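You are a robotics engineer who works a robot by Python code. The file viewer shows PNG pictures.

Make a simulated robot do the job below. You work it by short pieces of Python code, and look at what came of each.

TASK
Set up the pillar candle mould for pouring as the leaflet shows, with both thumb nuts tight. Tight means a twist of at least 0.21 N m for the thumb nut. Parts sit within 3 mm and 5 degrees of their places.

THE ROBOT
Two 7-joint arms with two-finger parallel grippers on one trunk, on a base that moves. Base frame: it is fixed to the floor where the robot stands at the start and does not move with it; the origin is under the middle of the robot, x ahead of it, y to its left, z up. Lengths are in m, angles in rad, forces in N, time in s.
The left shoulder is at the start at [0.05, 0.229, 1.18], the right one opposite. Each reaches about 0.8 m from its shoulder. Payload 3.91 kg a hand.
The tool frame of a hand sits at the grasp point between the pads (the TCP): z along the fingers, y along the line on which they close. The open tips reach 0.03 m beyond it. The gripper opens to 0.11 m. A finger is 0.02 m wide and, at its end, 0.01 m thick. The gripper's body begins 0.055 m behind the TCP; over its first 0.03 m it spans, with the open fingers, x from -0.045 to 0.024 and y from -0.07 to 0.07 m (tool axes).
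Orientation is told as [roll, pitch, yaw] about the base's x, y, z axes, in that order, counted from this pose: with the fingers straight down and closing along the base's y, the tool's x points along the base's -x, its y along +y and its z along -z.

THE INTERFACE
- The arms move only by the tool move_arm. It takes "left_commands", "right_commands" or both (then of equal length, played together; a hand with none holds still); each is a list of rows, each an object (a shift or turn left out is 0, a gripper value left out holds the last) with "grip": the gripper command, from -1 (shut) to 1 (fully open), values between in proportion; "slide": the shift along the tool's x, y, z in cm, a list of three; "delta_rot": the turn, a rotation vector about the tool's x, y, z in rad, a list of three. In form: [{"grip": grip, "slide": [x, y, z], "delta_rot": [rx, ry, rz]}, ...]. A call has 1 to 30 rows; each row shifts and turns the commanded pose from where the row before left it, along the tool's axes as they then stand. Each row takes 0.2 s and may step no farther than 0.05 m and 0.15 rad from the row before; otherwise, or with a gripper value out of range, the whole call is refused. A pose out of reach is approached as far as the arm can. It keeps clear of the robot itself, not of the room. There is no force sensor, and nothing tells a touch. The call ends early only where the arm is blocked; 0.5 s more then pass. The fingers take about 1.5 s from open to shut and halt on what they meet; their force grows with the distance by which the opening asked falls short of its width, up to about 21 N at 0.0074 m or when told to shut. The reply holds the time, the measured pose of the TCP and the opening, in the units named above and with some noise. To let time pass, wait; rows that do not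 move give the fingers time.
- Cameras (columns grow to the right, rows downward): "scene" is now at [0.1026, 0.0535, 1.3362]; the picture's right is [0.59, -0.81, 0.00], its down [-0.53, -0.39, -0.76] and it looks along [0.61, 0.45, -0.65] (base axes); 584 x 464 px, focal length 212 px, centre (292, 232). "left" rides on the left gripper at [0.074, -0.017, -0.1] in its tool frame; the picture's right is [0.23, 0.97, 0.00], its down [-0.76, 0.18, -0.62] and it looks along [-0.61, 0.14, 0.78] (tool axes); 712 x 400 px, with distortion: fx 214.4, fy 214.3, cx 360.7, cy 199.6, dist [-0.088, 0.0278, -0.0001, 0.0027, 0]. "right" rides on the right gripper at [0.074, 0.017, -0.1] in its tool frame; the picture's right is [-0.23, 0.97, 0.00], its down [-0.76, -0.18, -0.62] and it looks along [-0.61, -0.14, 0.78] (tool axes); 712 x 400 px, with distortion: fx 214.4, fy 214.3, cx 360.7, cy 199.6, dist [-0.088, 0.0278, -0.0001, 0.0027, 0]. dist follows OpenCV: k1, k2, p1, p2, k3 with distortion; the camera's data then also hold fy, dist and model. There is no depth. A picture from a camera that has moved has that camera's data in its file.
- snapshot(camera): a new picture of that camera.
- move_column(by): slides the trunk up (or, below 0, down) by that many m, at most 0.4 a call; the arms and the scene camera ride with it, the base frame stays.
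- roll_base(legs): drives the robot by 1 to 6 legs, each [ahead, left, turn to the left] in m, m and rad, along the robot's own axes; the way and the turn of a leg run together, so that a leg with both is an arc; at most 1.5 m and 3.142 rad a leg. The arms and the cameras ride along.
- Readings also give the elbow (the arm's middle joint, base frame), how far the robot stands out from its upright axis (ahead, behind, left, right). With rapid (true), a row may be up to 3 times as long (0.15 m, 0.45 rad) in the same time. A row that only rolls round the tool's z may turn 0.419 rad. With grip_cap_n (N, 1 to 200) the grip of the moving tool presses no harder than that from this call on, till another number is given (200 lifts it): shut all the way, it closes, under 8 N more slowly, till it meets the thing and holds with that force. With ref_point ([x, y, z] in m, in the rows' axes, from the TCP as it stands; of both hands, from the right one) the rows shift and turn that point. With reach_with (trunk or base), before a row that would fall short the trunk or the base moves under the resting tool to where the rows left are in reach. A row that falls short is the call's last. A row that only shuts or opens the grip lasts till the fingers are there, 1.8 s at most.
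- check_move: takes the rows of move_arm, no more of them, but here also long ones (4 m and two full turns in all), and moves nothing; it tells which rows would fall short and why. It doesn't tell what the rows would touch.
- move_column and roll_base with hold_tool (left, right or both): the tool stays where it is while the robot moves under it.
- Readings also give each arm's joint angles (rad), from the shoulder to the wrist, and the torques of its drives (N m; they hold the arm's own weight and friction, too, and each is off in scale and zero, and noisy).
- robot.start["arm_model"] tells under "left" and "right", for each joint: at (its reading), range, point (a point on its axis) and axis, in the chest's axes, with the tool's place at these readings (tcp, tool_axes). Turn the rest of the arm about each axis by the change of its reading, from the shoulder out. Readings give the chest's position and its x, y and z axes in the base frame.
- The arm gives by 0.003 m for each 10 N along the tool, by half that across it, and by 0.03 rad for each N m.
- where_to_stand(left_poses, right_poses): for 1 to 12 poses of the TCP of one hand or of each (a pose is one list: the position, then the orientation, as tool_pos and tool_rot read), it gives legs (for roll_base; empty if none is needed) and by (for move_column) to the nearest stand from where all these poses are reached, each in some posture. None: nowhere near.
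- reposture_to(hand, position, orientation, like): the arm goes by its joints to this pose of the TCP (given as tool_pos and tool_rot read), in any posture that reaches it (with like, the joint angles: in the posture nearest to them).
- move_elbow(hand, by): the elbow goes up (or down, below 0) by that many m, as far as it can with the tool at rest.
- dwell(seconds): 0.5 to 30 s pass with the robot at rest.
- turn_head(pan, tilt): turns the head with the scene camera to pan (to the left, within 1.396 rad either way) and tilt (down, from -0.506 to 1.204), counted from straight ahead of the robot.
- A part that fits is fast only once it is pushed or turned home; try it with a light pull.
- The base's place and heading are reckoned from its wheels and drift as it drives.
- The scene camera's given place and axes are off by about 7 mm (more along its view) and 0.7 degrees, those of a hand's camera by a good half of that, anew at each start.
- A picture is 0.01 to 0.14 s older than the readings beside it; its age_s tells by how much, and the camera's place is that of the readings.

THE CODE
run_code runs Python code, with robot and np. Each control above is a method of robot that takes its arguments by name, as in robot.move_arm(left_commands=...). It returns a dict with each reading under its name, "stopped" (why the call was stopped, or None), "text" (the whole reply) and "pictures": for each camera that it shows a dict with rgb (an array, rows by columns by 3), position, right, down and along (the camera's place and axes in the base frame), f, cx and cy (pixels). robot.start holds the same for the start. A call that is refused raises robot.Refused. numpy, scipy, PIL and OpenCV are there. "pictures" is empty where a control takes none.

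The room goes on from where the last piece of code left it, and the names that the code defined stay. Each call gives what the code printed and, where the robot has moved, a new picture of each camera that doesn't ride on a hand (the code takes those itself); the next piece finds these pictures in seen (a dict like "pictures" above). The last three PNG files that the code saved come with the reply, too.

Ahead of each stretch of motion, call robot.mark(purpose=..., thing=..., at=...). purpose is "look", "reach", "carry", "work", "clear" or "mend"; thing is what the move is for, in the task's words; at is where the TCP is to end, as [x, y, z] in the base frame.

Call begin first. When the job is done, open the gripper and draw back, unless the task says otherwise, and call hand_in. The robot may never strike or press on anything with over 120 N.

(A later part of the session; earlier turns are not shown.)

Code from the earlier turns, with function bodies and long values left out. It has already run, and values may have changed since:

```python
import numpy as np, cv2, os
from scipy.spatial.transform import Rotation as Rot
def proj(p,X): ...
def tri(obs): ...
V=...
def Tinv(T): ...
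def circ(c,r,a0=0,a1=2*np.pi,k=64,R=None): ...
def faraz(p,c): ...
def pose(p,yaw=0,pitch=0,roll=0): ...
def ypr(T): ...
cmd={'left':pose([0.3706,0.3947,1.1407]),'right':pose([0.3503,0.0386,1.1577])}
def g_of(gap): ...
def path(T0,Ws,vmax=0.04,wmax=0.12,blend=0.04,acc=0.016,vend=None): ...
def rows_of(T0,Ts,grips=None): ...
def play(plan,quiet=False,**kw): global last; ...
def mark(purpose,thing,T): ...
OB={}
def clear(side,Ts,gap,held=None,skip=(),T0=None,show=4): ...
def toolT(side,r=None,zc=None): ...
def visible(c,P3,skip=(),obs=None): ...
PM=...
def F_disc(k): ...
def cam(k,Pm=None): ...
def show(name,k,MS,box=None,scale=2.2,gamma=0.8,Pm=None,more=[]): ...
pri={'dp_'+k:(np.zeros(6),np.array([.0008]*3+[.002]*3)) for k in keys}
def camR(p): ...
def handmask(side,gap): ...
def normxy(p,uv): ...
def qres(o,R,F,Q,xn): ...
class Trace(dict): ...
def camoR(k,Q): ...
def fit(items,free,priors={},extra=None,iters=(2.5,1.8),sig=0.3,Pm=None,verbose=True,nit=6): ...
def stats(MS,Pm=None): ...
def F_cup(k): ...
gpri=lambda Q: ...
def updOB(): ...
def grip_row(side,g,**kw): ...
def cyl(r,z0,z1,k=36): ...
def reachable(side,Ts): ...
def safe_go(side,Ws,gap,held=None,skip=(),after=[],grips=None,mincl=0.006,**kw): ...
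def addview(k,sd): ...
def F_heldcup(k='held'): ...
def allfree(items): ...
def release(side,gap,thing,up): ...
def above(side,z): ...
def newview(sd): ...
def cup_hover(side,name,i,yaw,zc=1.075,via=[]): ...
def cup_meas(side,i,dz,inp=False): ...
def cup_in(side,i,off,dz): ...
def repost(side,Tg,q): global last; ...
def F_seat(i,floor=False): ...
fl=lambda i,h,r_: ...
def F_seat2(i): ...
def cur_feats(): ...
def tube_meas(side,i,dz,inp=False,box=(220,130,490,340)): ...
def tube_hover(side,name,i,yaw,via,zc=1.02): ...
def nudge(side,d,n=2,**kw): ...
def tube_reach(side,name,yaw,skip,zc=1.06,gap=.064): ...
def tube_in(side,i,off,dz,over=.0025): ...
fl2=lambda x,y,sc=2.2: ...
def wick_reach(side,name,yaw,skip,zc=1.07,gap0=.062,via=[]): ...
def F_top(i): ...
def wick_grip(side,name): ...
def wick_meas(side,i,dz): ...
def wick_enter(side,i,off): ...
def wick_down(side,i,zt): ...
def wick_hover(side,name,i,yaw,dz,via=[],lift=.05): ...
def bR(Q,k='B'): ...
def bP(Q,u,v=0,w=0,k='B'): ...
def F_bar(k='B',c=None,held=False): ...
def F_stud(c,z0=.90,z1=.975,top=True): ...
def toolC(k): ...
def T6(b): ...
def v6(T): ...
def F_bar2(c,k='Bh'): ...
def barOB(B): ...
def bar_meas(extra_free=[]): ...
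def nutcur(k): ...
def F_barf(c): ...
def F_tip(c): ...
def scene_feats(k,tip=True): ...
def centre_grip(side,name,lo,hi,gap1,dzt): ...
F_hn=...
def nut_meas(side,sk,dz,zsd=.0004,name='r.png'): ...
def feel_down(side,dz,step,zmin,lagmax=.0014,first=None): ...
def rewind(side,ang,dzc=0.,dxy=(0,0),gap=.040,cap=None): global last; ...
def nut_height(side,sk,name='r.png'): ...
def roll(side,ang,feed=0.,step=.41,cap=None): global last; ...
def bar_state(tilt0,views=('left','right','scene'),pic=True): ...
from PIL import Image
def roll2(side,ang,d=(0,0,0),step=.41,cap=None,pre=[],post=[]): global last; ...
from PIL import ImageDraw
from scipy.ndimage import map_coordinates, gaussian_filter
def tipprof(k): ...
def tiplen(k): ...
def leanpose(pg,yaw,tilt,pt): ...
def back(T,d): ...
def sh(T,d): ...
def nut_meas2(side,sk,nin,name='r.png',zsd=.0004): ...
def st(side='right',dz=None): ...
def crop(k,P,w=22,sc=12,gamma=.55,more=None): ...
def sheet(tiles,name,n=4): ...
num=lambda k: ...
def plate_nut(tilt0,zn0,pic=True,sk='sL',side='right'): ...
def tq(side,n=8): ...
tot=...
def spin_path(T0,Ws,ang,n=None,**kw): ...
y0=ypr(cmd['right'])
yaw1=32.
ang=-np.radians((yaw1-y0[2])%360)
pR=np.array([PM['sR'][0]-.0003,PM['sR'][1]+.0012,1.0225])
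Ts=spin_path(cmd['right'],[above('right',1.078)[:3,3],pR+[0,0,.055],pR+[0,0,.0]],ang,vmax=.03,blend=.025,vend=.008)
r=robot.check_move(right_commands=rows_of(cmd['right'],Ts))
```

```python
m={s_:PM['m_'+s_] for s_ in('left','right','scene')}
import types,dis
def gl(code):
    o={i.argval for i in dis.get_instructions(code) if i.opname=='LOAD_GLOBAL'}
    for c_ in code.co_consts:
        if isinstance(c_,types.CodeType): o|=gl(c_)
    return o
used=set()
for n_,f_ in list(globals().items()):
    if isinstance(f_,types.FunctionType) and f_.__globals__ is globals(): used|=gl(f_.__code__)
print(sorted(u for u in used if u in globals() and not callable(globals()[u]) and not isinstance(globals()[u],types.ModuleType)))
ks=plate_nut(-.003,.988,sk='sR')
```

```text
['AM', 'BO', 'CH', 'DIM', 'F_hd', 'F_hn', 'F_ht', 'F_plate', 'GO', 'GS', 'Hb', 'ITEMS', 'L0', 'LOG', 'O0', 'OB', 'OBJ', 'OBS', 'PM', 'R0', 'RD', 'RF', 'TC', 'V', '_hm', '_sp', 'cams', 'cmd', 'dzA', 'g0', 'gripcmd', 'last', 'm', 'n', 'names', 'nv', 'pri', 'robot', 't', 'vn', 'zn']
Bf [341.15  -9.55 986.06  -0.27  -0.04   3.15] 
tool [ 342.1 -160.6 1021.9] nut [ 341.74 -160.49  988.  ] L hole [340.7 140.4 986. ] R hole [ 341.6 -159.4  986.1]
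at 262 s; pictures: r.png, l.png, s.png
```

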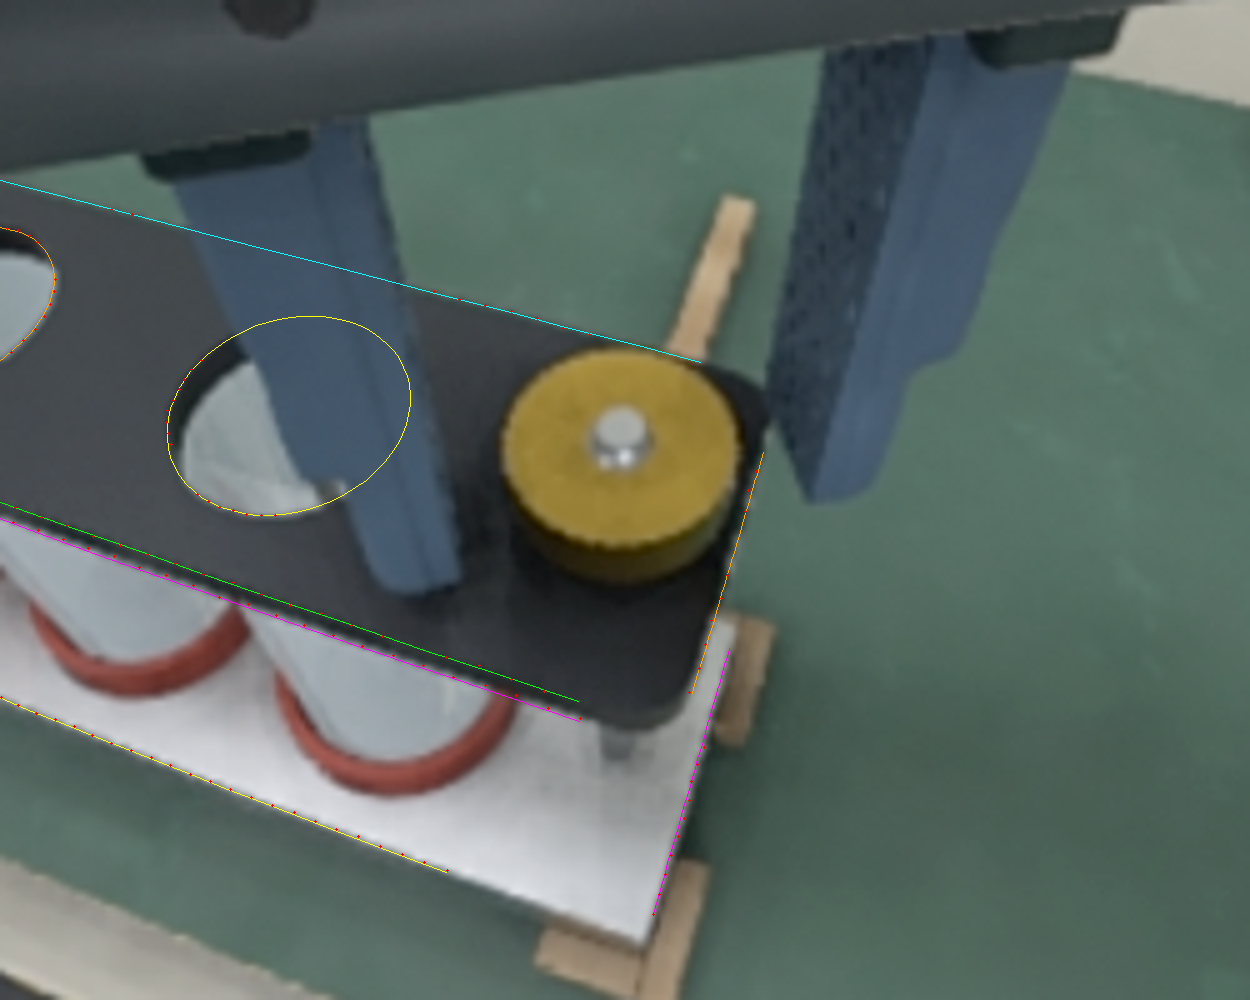

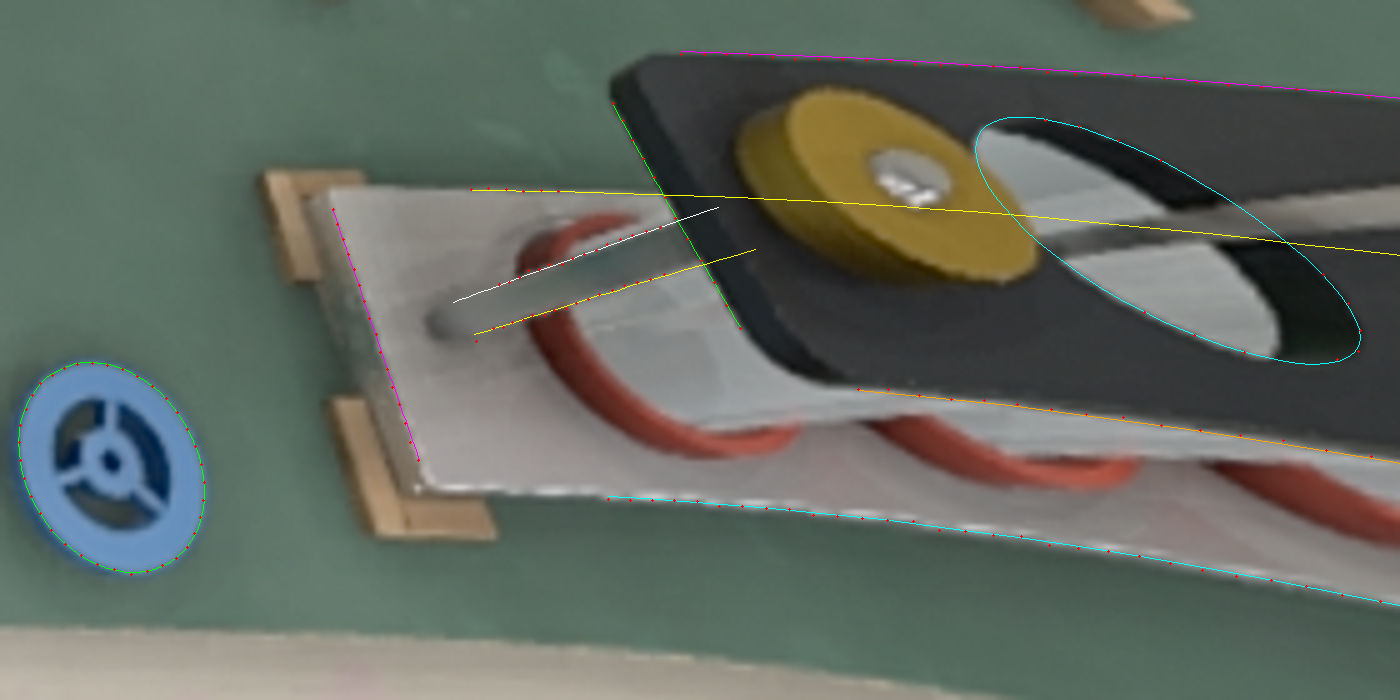

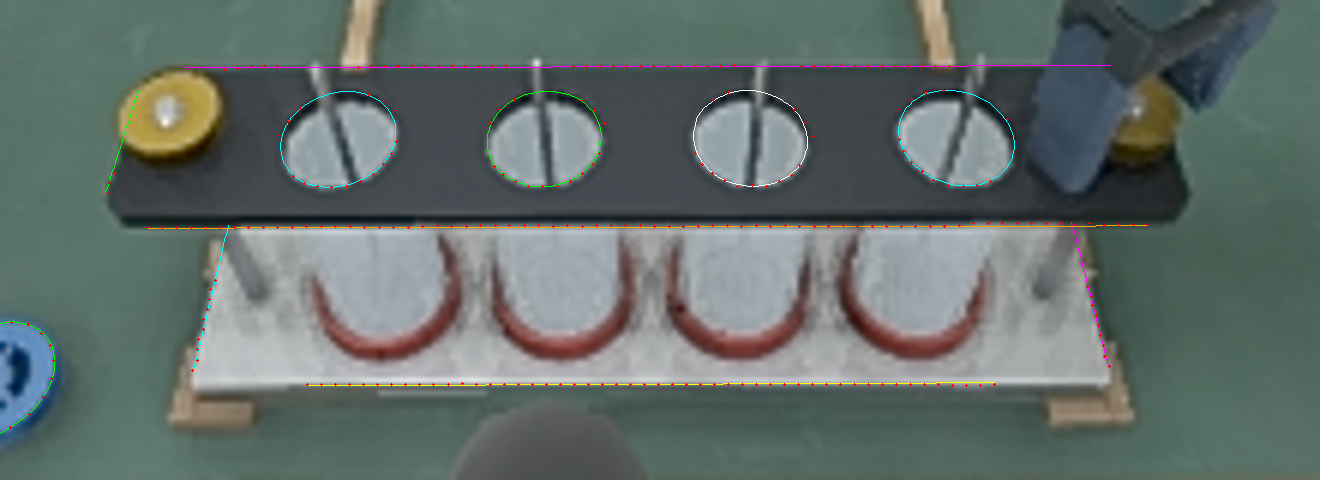

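```python
mark('reach','thumb nut',sh(cmd['right'],(-.0004,0,-.0004)))
T1=sh(cmd['right'],(-.0004,0,-.0004)); r=play({'right':([T1,T1.copy()],[g_of(.04),-1])}); assert .026<r['right_finger_gap']<.033
mark('work','thumb nut',sh(T1,(0,0,-.0006)))
totR=22.63
r=roll2('right',1.4,(0,0,-.0006)); totR+=1.4; base_t=r['right_joint torques'][6]
for i in range(9):
    tq7=r['right_joint torques'][6]; stp=.4 if tq7<.12 else .2
    if tq7>.31 or r['right_joint angles'][6]+stp>2.85: break
    r=roll2('right',stp); totR+=stp; print('   total %.1f torque %.3f'%(totR,r['right_joint torques'][6]))
OBn={a:OB.pop(a) for a in('nL','nR')}
ks=plate_nut(0,.9874,sk='sR'); OB.update(OBn)
```

```text
right t 263.3 cmd [ 0.341  -0.1593  1.0221] [ 0.  0. 32.] | meas [ 1.3 -1.2  0.1] [-2.  3.  3.] | fk [ 0.9 -1.4 -0.4] [-1.  3.  2.] zc 1.1821 
   gap 0.0291 q [1.665, 0.852, -1.564, 2.232, -1.471, 1.595, -2.321] tau [8.44, -1.56, 6.54, 0.97, -0.09, 0.08, 0.1]
t 264.8 q7 -0.927 z 1.0213 err mm [ 0.4 -1.6 -0.2] mrad [-1.  3. -6.] gap 0.029 tau [8.66, -0.88, 6.78, 1.02, 0.01, -0.18, 0.19] 
t 265.3 q7 -0.73 z 1.0213 err mm [ 0.5 -1.5 -0.2] mrad [ -0.  -0. -11.] gap 0.029 tau [8.48, -2.02, 6.86, 0.88, -0.04, -0.52, 0.16] 
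   total 24.2 torque 0.160
t 265.8 q7 -0.531 z 1.0216 err mm [ 0.6 -1.8  0.1] mrad [-1. -1. -9.] gap 0.0291 tau [8.07, -0.91, 6.78, 0.62, -0.11, -0.15, 0.16] 
   total 24.4 torque 0.160
t 266.4 q7 -0.323 z 1.0217 err mm [ 0.6 -1.   0.2] mrad [ 0. -1. -2.] gap 0.0281 tau [8.89, -1.74, 6.54, 0.69, -0.05, -0.08, 0.05] 
   total 24.6 torque 0.050
t 266.9 q7 0.068 z 1.0217 err mm [ 1.1 -0.7  0.2] mrad [ -2.   1. -11.] gap 0.0271 tau [8.56, -1.4, 6.62, 0.52, 0.04, -0.1, 0.25] 
   total 25.0 torque 0.250
t 267.5 q7 0.265 z 1.0214 err mm [ 0.7 -1.1 -0.1] mrad [ -1.  -0. -14.] gap 0.0271 tau [8.69, -1.11, 6.66, 1.0, 0.12, -0.07, 0.25] 
   total 25.2 torque 0.250
t 268.1 q7 0.471 z 1.0212 err mm [ 0.7 -1.1 -0.3] mrad [-1. -0. -8.] gap 0.0271 tau [8.25, -1.54, 6.5, 0.73, -0.05, -0.03, 0.3] 
   total 25.4 torque 0.300
t 268.8 q7 0.668 z 1.0212 err mm [ 0.7 -1.1 -0.3] mrad [ -1.   0. -11.] gap 0.0271 tau [8.34, -1.03, 6.55, 0.72, -0.02, -0.12, 0.34] 
   total 25.6 torque 0.340
Bf [340.82 -10.13 985.93  -0.41   0.59   0.63] 
tool [ 342.7 -160.1 1021.4] nut [ 341.82 -160.74  987.54] L hole [340.7 139.8 985.9] R hole [ 340.9 -160.   986. ]
at 269 s; pictures: scene, r.png, l.png, s.png
```

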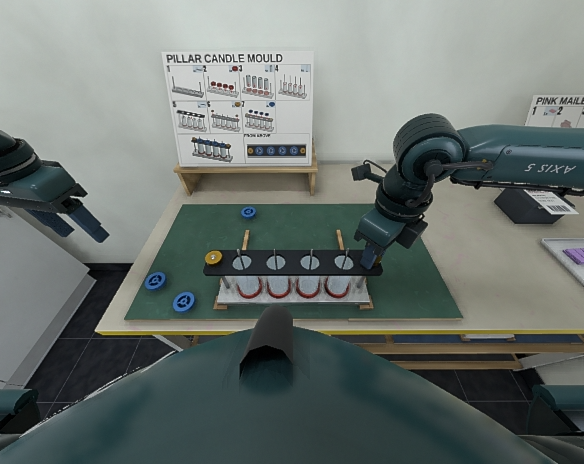

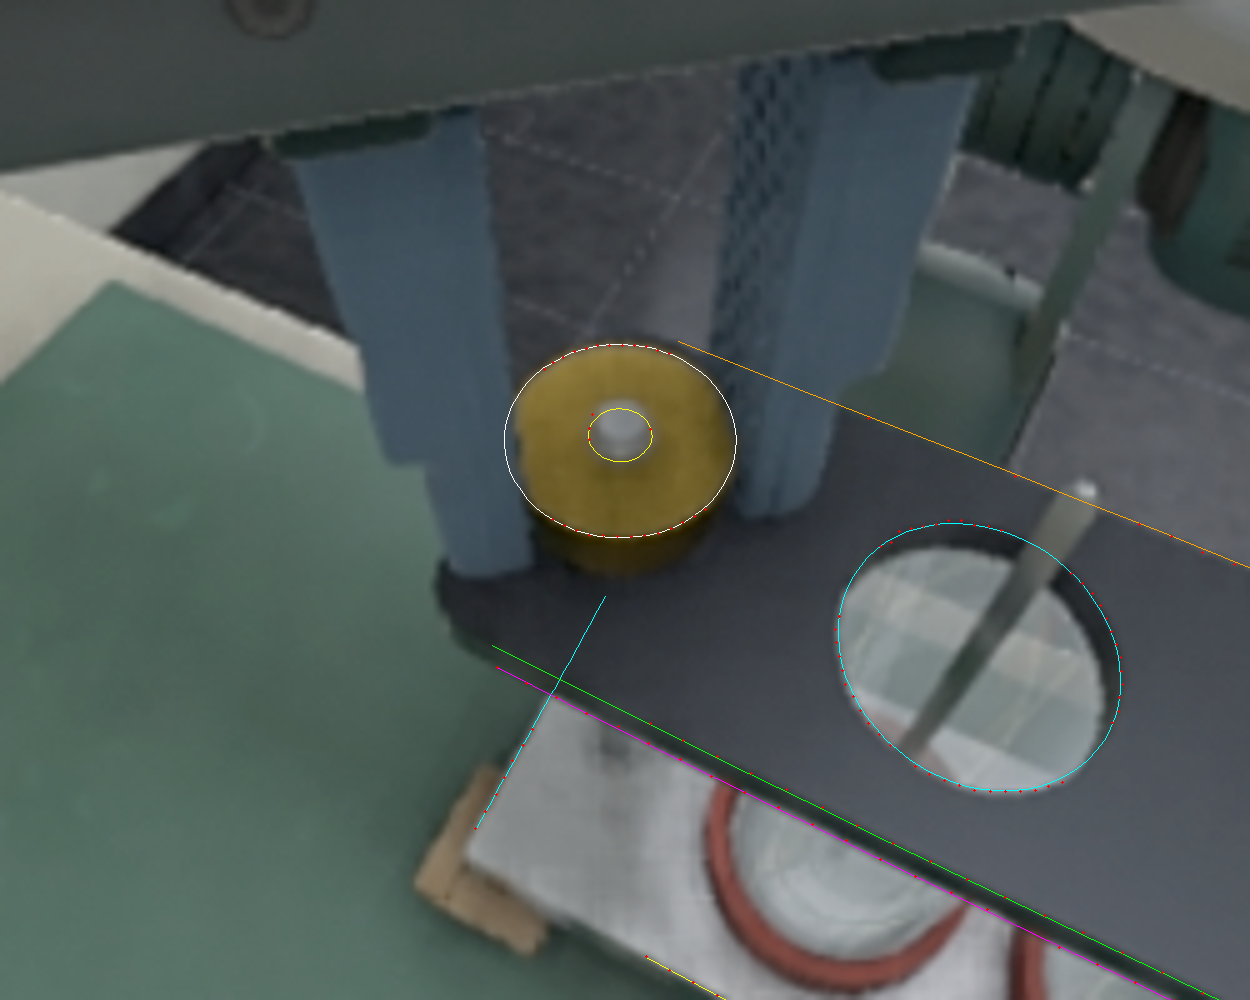

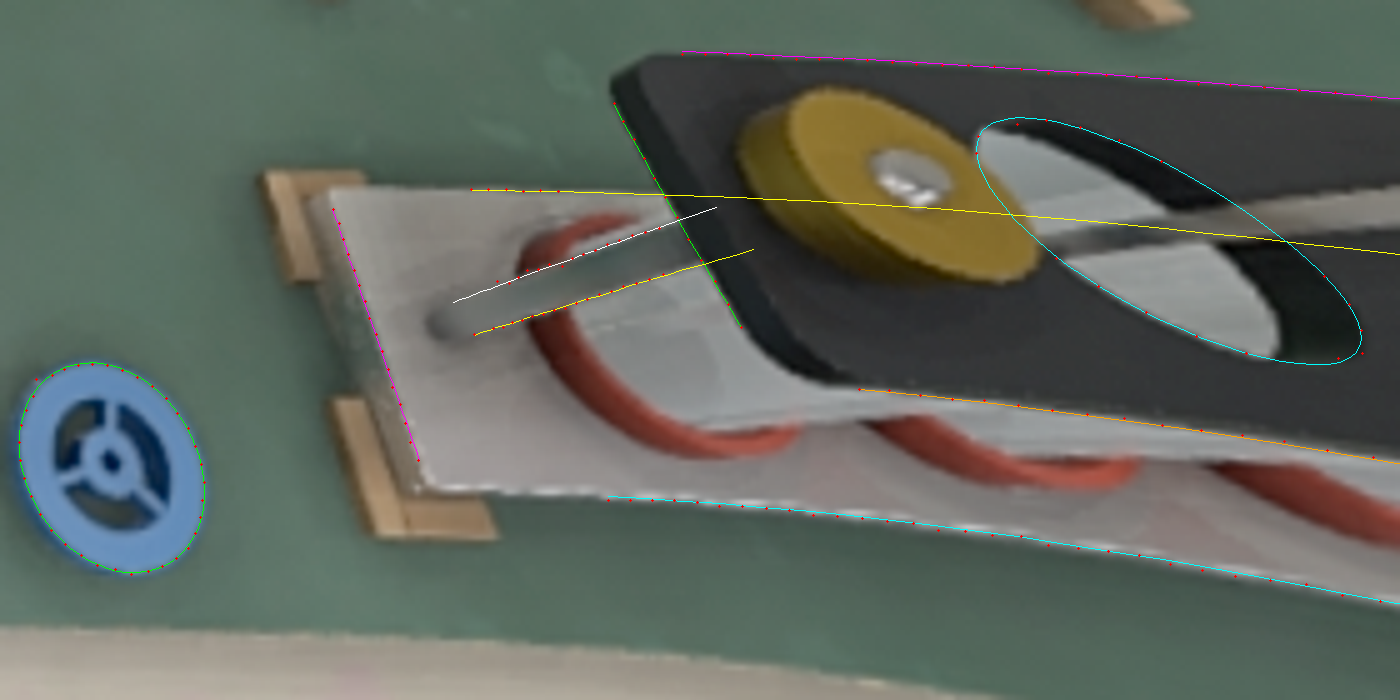

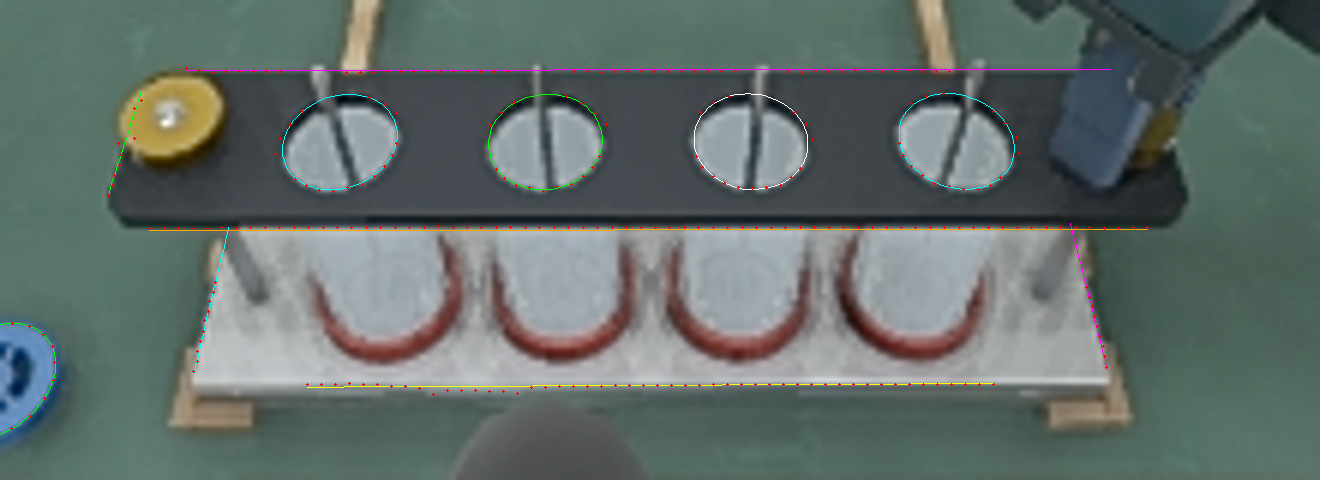

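```python
mark('work','thumb nut',cmd['right'])
for i in range(4):
    r=roll2('right',.2); totR+=.2; print('   total %.1f torque %.3f'%(totR,r['right_joint torques'][6]))
    if r['right_joint torques'][6]>.40 or r['right_finger_gap']>.0282: break
```

```text
t 269.4 q7 0.864 z 1.0212 err mm [ 1.  -1.2 -0.3] mrad [ 1. -0. -8.] gap 0.0271 tau [7.88, -1.5, 6.44, 0.37, 0.02, -0.1, 0.38] 
   total 25.8 torque 0.380
t 270.0 q7 1.059 z 1.0207 err mm [ 0.2 -1.4 -0.8] mrad [ -0.  -3. -15.] gap 0.0271 tau [8.74, -1.02, 6.46, 0.46, 0.04, -0.09, 0.44] 
   total 26.0 torque 0.440
at 270 s; pictures: scene
```

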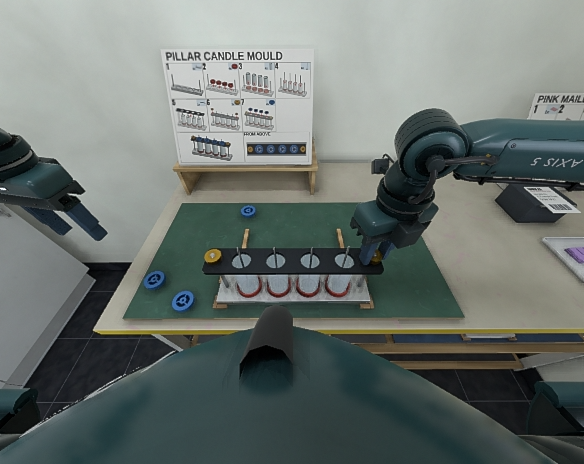

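```python
print(cmd['left'][:3,3],ypr(cmd['left']),(toolT('left')[:3,3]-cmd['left'][:3,3])*1e3)
Tl=pose([.3402,.1392,1.0222],-20)
Ws=[pose([.341,.145,1.066],-20),Tl]
Ts=path(cmd['left'],Ws,blend=.02,vend=.008); clear('left',Ts,.046,skip=('studL',),show=6); assert reachable('left',Ts)
mark('reach','thumb nut',Tl)
play({'left':(Ts,list(np.linspace(g_of(.064),g_of(.046),len(Ts)-2))+[None,None])})
OBn={a:OB.pop(a) for a in('nL','nR')}
k=newview('left'); OB.update(OBn); PM['hn']=np.array([*PM['sL'],.9873]); V[k]['OB']['held']=(*PM['sL'],.0155,.986,1.0013)
pr={'dp_'+k:pri['dp_'+k],'hn':(PM['hn'].copy(),np.array([.001,.001,.0004]))}
MS=fit([(k,scene_feats(k,False)+F_hn[:1])],list(pr),pr,iters=(2.5,1.5))
print('nut in tool',(Tinv(toolC(k))@[*PM['hn'],1])[:3]*1e3); show('l.png',k,MS,(230,130,480,330),5,.7)
```

```text
[0.36  0.365 1.07 ] [  0.   0. -10.] [-0.2667 -0.3586  0.0208]
clearance mm [('nL', np.float64(6.4)), ('bar36', np.float64(6.4)), ('bar38', np.float64(6.4)), ('bar39', np.float64(6.4)), ('bar40', np.float64(6.4)), ('bar43', np.float64(6.4))]
left t 272.2 cmd [0.3402 0.1392 1.0222] [  0.   0. -20.] | meas [-0.  -0.6  0.8] [ 1. -1.  1.] | fk [-0.5  0.2 -0.6] [-0. -2. -0.] zc 1.1819 
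   gap 0.0458 q [1.599, 0.792, -1.491, 2.227, 1.646, -1.637, 1.089] tau [9.81, -0.13, 4.76, 0.71, 0.13, 0.06, -0.08]
dp_L132 [-0.95 -0.09  0.18 -1.46 -3.44 -0.32] +- [0.15 0.1  0.09 0.34 0.75 0.39]
hn [340.22 139.09 987.38] +- [0.26 0.14 0.34]
nut in tool [-0.855   0.3601 34.7294]
at 272 s; pictures: scene, l.png
```

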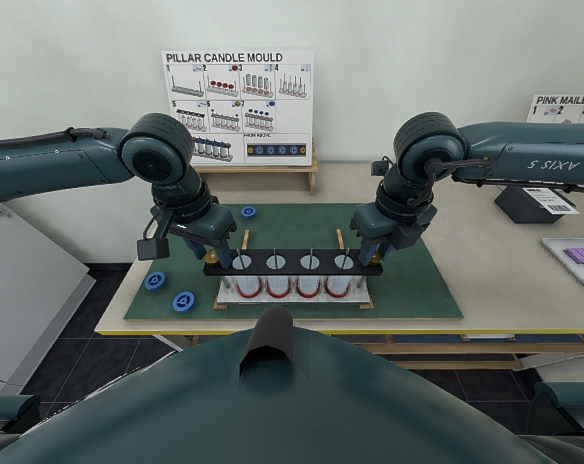

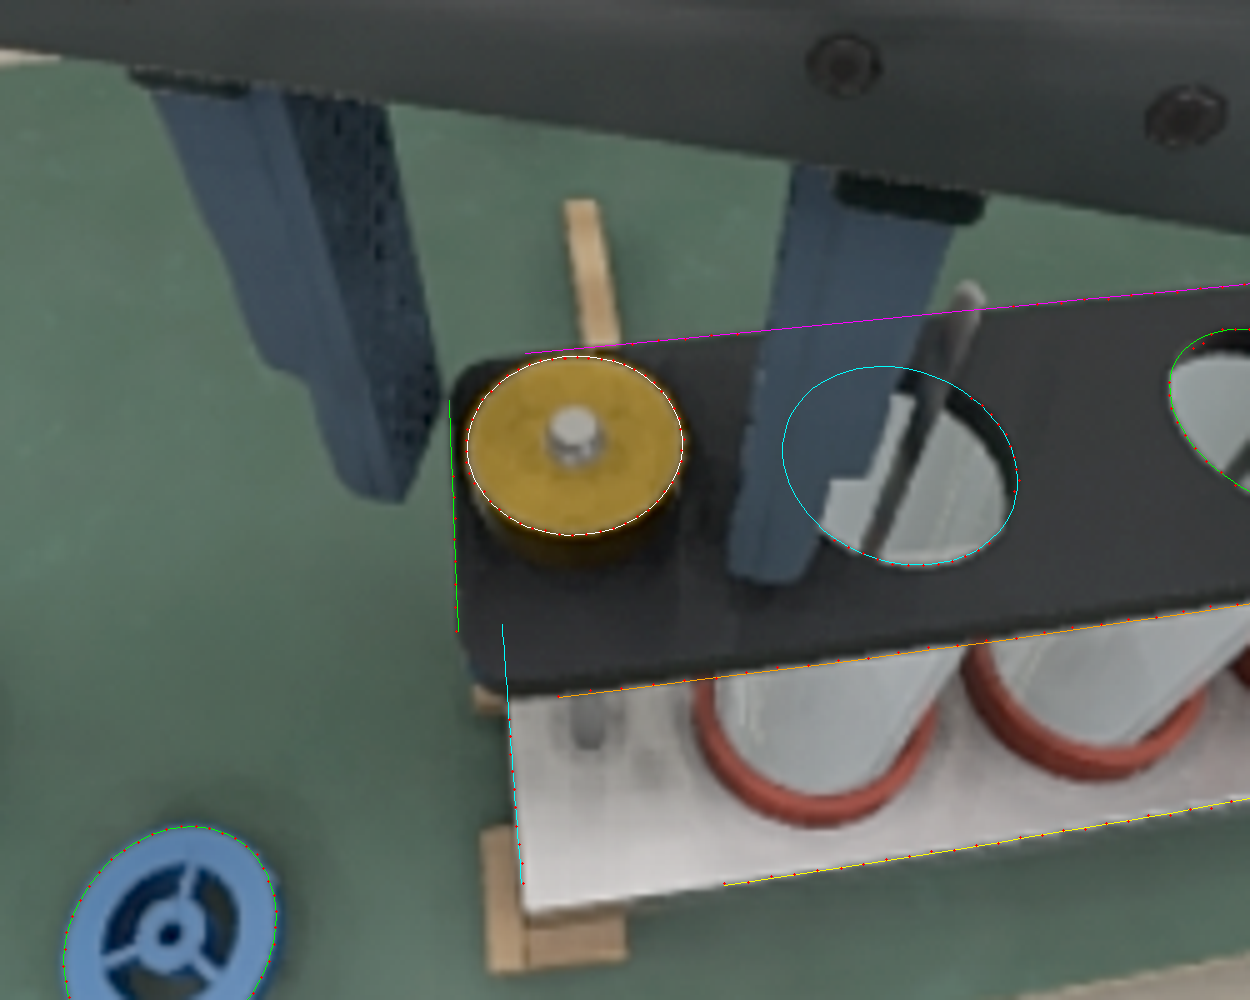

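```python
T1=cmd['left'].copy(); T1[:3,3]+=T1[:3,:3]@np.array([-.0007,.0003,.0012])
mark('reach','thumb nut',T1); r=play({'left':([T1,T1.copy()],[g_of(.04),-1])}); assert .026<r['left_finger_gap']<.033
mark('work','thumb nut',T1)
for i in range(7):
    r=roll2('left',.1)
    if r['left_joint torques'][6]<-.43: break
print(r['right_joint torques'])
```

```text
left t 272.9 cmd [0.341  0.1392 1.021 ] [  0.   0. -20.] | meas [-0.3  0.   0.4] [-2. -5. -2.] | fk [-0.7 -0.2 -0.2] [-2. -4. -2.] zc 1.1819 
   gap 0.0276 q [1.597, 0.792, -1.492, 2.227, 1.641, -1.634, 1.087] tau [9.51, -0.46, 4.25, 0.99, 0.46, -0.06, -0.09]
t 273.5 q7 1.002 z 1.0204 err mm [-1.   0.  -0.6] mrad [  0.  -2. -13.] gap 0.0273 tau [9.3, -0.87, 4.7, 0.98, 0.17, -0.12, -0.57] 
[8.75, -1.62, 6.41, 0.57, -0.06, 0.04, 0.09]
at 274 s; pictures: scene
```

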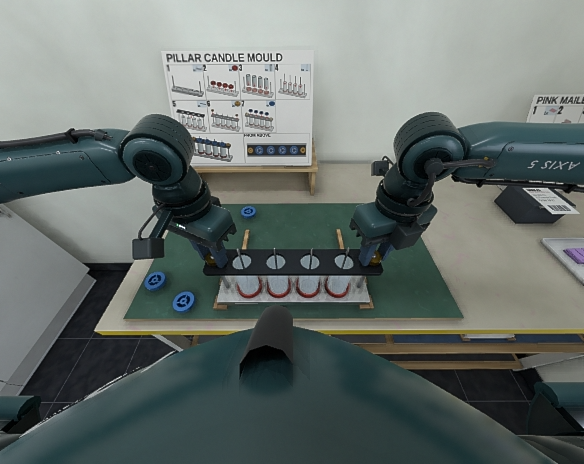

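```python
kS=addview('S200','scene'); c=cam(kS)
# leaflet plane: estimate the 'from above' picture's centre by two views
print([k for k in V if k in('R12','R28','L13','S2','R2','L2')])
tiles=[]
for k in ['R12','R28','L13','S2']:
    if k in V: tiles.append(np.array(Image.fromarray(V[k]['rgb']).resize((712,400))))
sheet(tiles,'r.png',2)
Image.fromarray(V[kS]['rgb'][40:175,150:325]).resize((1400,1080),Image.LANCZOS).save('s.png')
```

```text
['S2', 'R2', 'R12', 'L13', 'R28']
at 274 s; pictures: r.png, s.png
```

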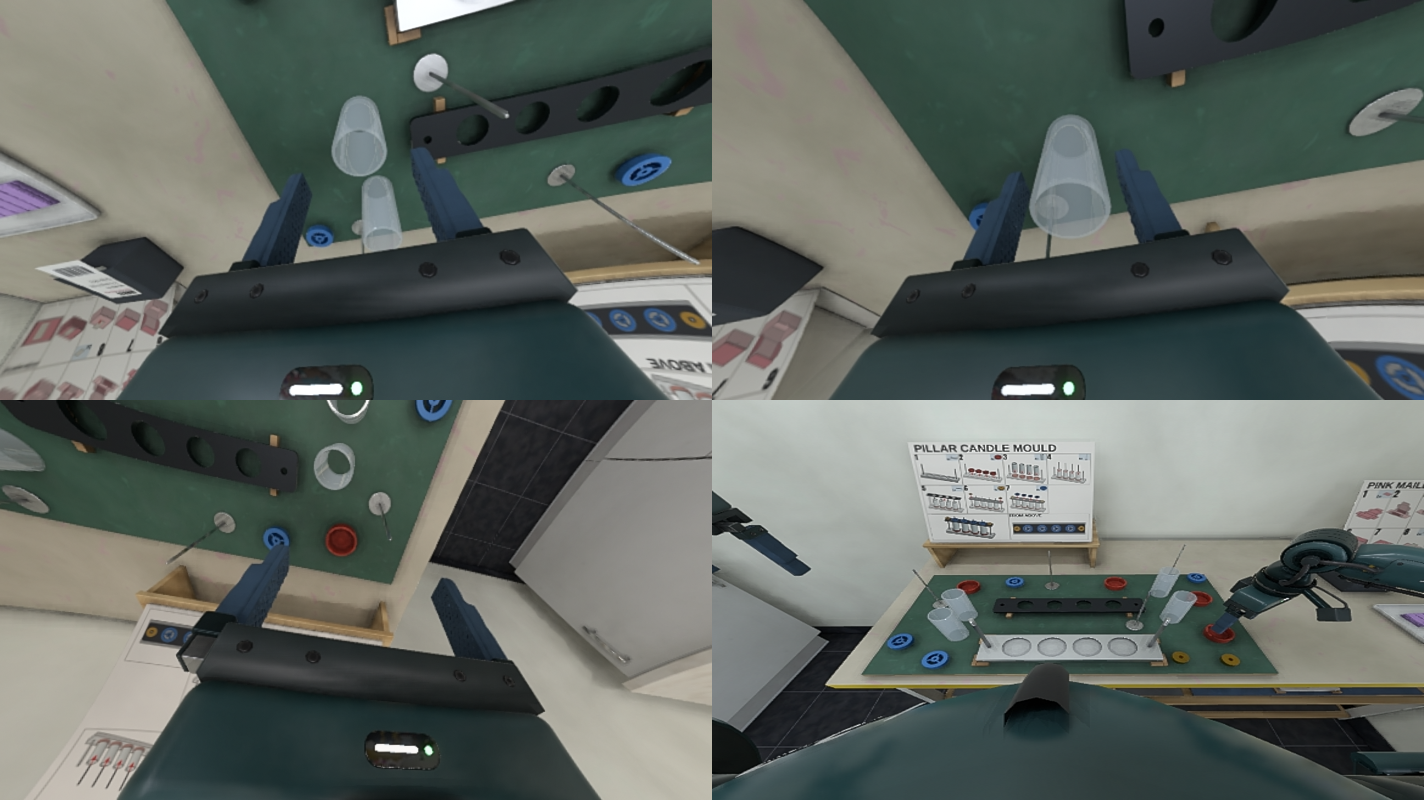

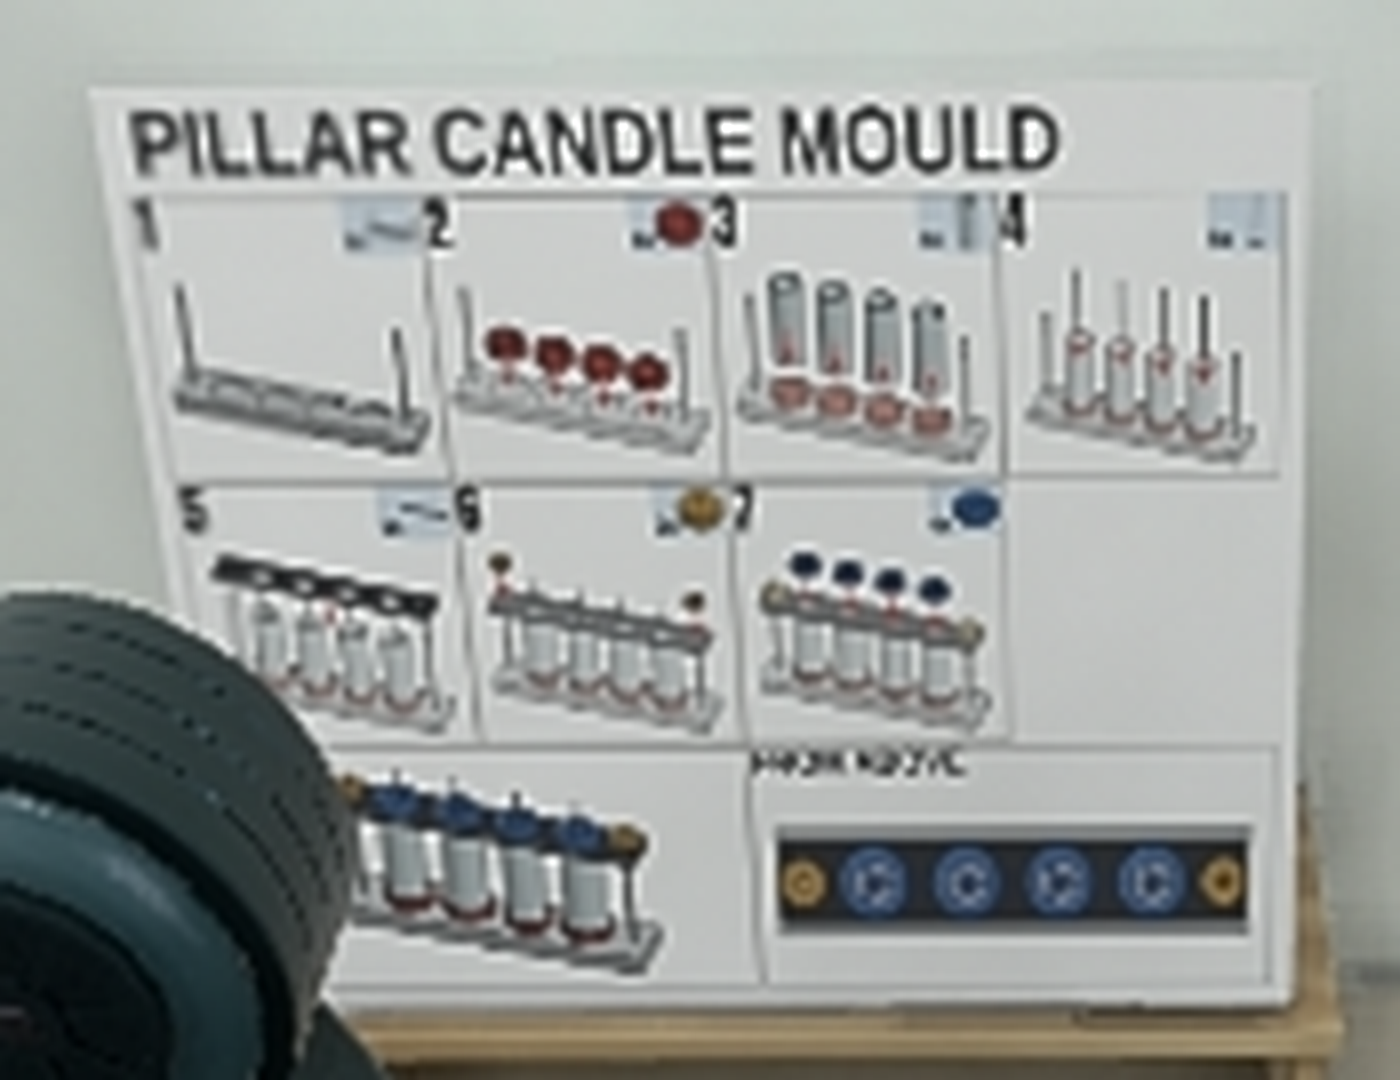

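```python
a=Image.fromarray(V['R12']['rgb'][280:380,572:712]).rotate(180).resize((980,700),Image.BICUBIC)
b=Image.fromarray(V['L13']['rgb'][200:270,130:210]).rotate(180).resize((800,700),Image.BICUBIC)
Image.fromarray(np.hstack([np.array(a),np.array(b)])).save('r.png')
# find all hand views in which the from-above picture shows
c=cam(kS); uvs=np.array([[150+x/8,40+y/8] for x,y in[(873,882),(966,882),(1059,882),(1152,882)]])
P0=tri([(c,uvs[0]),(cam('R12'),np.array([659.,319.]))]); print(P0)
```

```text
(array([0.7365, 0.0929, 1.0024]), [array([ 0.1, -0.3]), array([-0.3, -0.8])])
at 274 s; pictures: r.png
```

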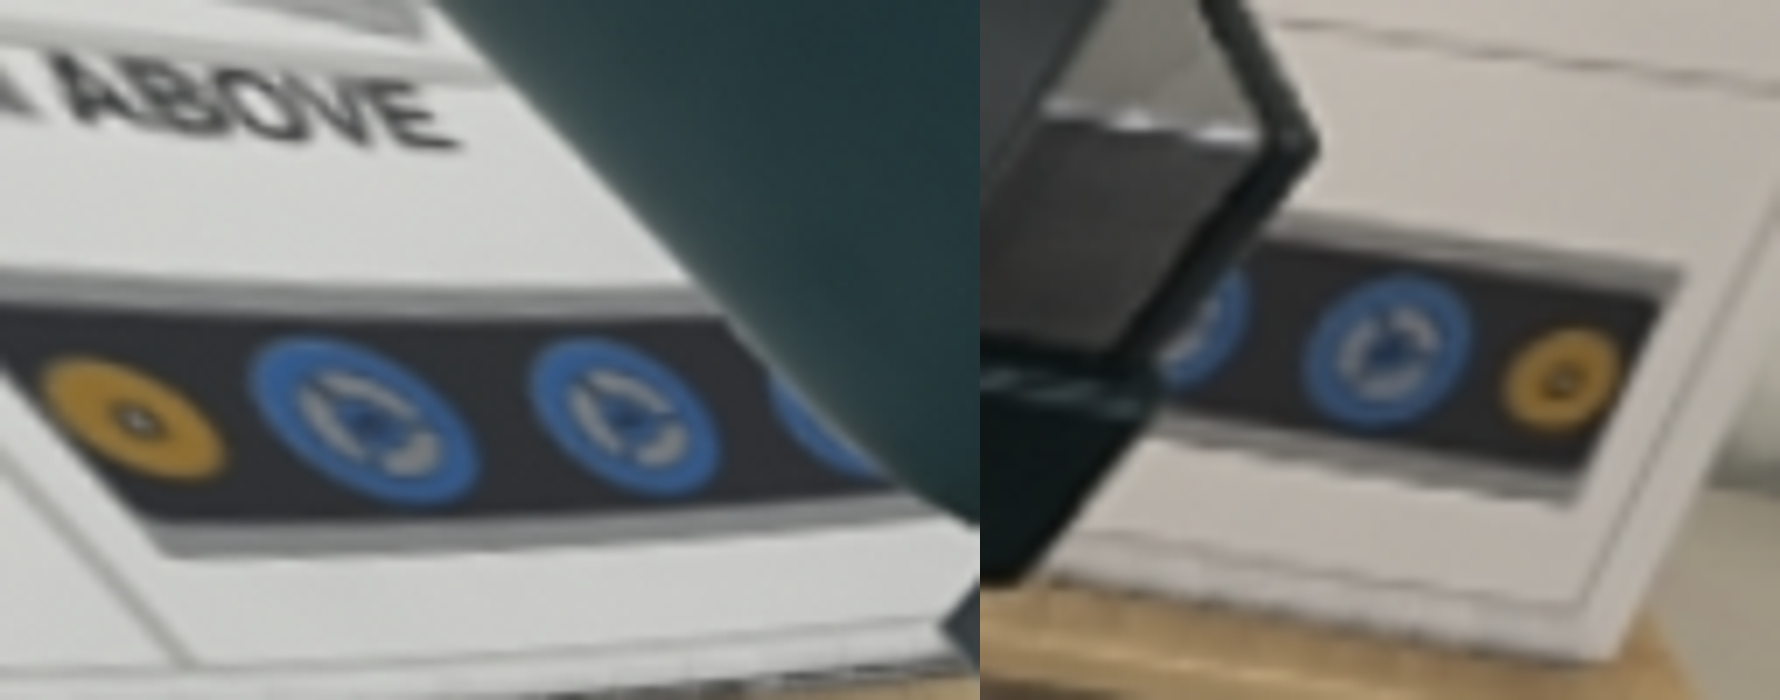

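```python
def rect(k,P,R=.03,n=300):
    c=cam(k); g=np.linspace(R,-R,n); X,Y=np.meshgrid(g,g,indexing='ij'); W=np.c_[P[0]+X.ravel(),P[1]+Y.ravel(),np.full(n*n,P[2])]
    uv=proj(c,W); I=V[k]['rgb'].astype(float)
    A=np.stack([map_coordinates(I[...,j],[uv[:,1],uv[:,0]],order=3,mode='constant') for j in range(3)],1).reshape(n,n,3)
    im=Image.fromarray((255*(np.clip(A,0,255)/255)**.7).astype('uint8')); ImageDraw.Draw(im).text((3,3),k,fill=(255,255,0)); return np.array(im)
ztop=PM['zmat'][0]+PM['hblue'][0]
def bestviews(nm,N=4):
    o=[]
    for k in V:
        if k[0]=='S' or V[k]['grp']==0: continue
        c=cam(k); C=circ([*PM[nm],ztop],.0224); 
        try: vis=visible(c,C,(nm,),V[k]['OB'])
        except Exception as ex: continue
        if vis.mean()>.97:
            uv=proj(c,C); sv=np.linalg.svd(uv-uv.mean(0))[1]; o.append((sv[1]*np.sqrt(2/len(uv)),k))
    o.sort(reverse=True); return o
tiles=[]
for nm in('blue1','blue2','blue3','blue4'):
    o=bestviews(nm); sel=[]; 
    for s_,k in o:
        if all(np.linalg.norm(cam(k)['position']-cam(j)['position'])>.02 for j in sel): sel.append(k)
        if len(sel)==4: break
    print(nm,[(k,round(s_,1)) for s_,k in o if k in sel]); tiles+=[rect(k,[*PM[nm],ztop]) for k in sel]
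sheet(tiles,'r.png',4)
```

```text
blue1 [('L17', np.float64(32.1)), ('L132', np.float64(19.5)), ('L43', np.float64(18.7)), ('L47', np.float64(17.5))]
blue2 [('L17', np.float64(27.2)), ('L89', np.float64(16.2)), ('L132', np.float64(14.8)), ('L43', np.float64(14.2))]
blue3 [('L14', np.float64(22.1)), ('L44', np.float64(18.0)), ('L52', np.float64(17.2)), ('R106', np.float64(15.9))]
blue4 [('R63', np.float64(10.0)), ('R75', np.float64(9.4)), ('L44', np.float64(9.4)), ('R26', np.float64(9.4))]
at 274 s; pictures: r.png
```

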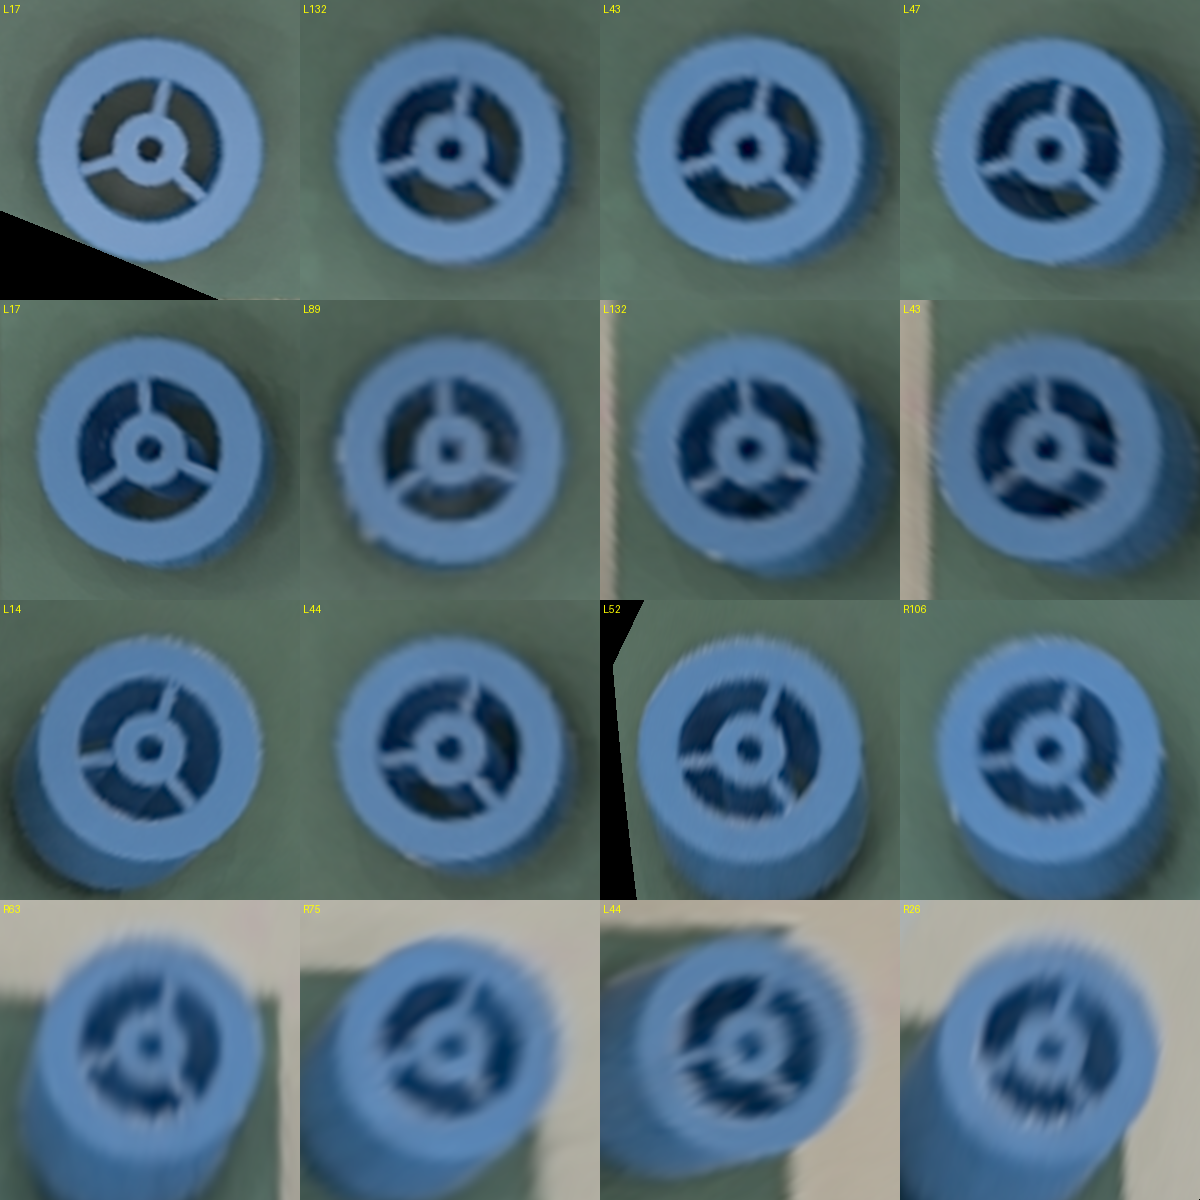

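```python
cols=['red','yellow','white']
tiles=[]
for k,nm in(('L14','blue3'),('R106','blue3'),('L43','blue2'),('R85','blue4'),('R86','blue4'),('R87','blue4')):
    c=cam(k); w=26 if k not in('L14',) else 39; sc=int(468/(2*w))
    a0=faraz(c,np.array([*PM[nm],ztop]))
    tiles.append(crop(k,[*PM[nm],ztop-.004],w=w,sc=sc,gamma=.6,more=[(circ([*PM[nm],ztop],.0224),'lime')]+[(circ([*PM[nm],ztop-h],.0224,a0+np.pi-1.5,a0+np.pi-.3,12),cl_) for h,cl_ in zip((.008,.010,.012),cols)]))
sheet(tiles,'r.png',3)
kp=[newview('left'),newview('right')]
Image.fromarray(np.vstack([V[k]['rgb'] for k in kp])).resize((1068,1200),Image.LANCZOS).save('l.png')
```

```text
at 274 s; pictures: r.png, l.png
```

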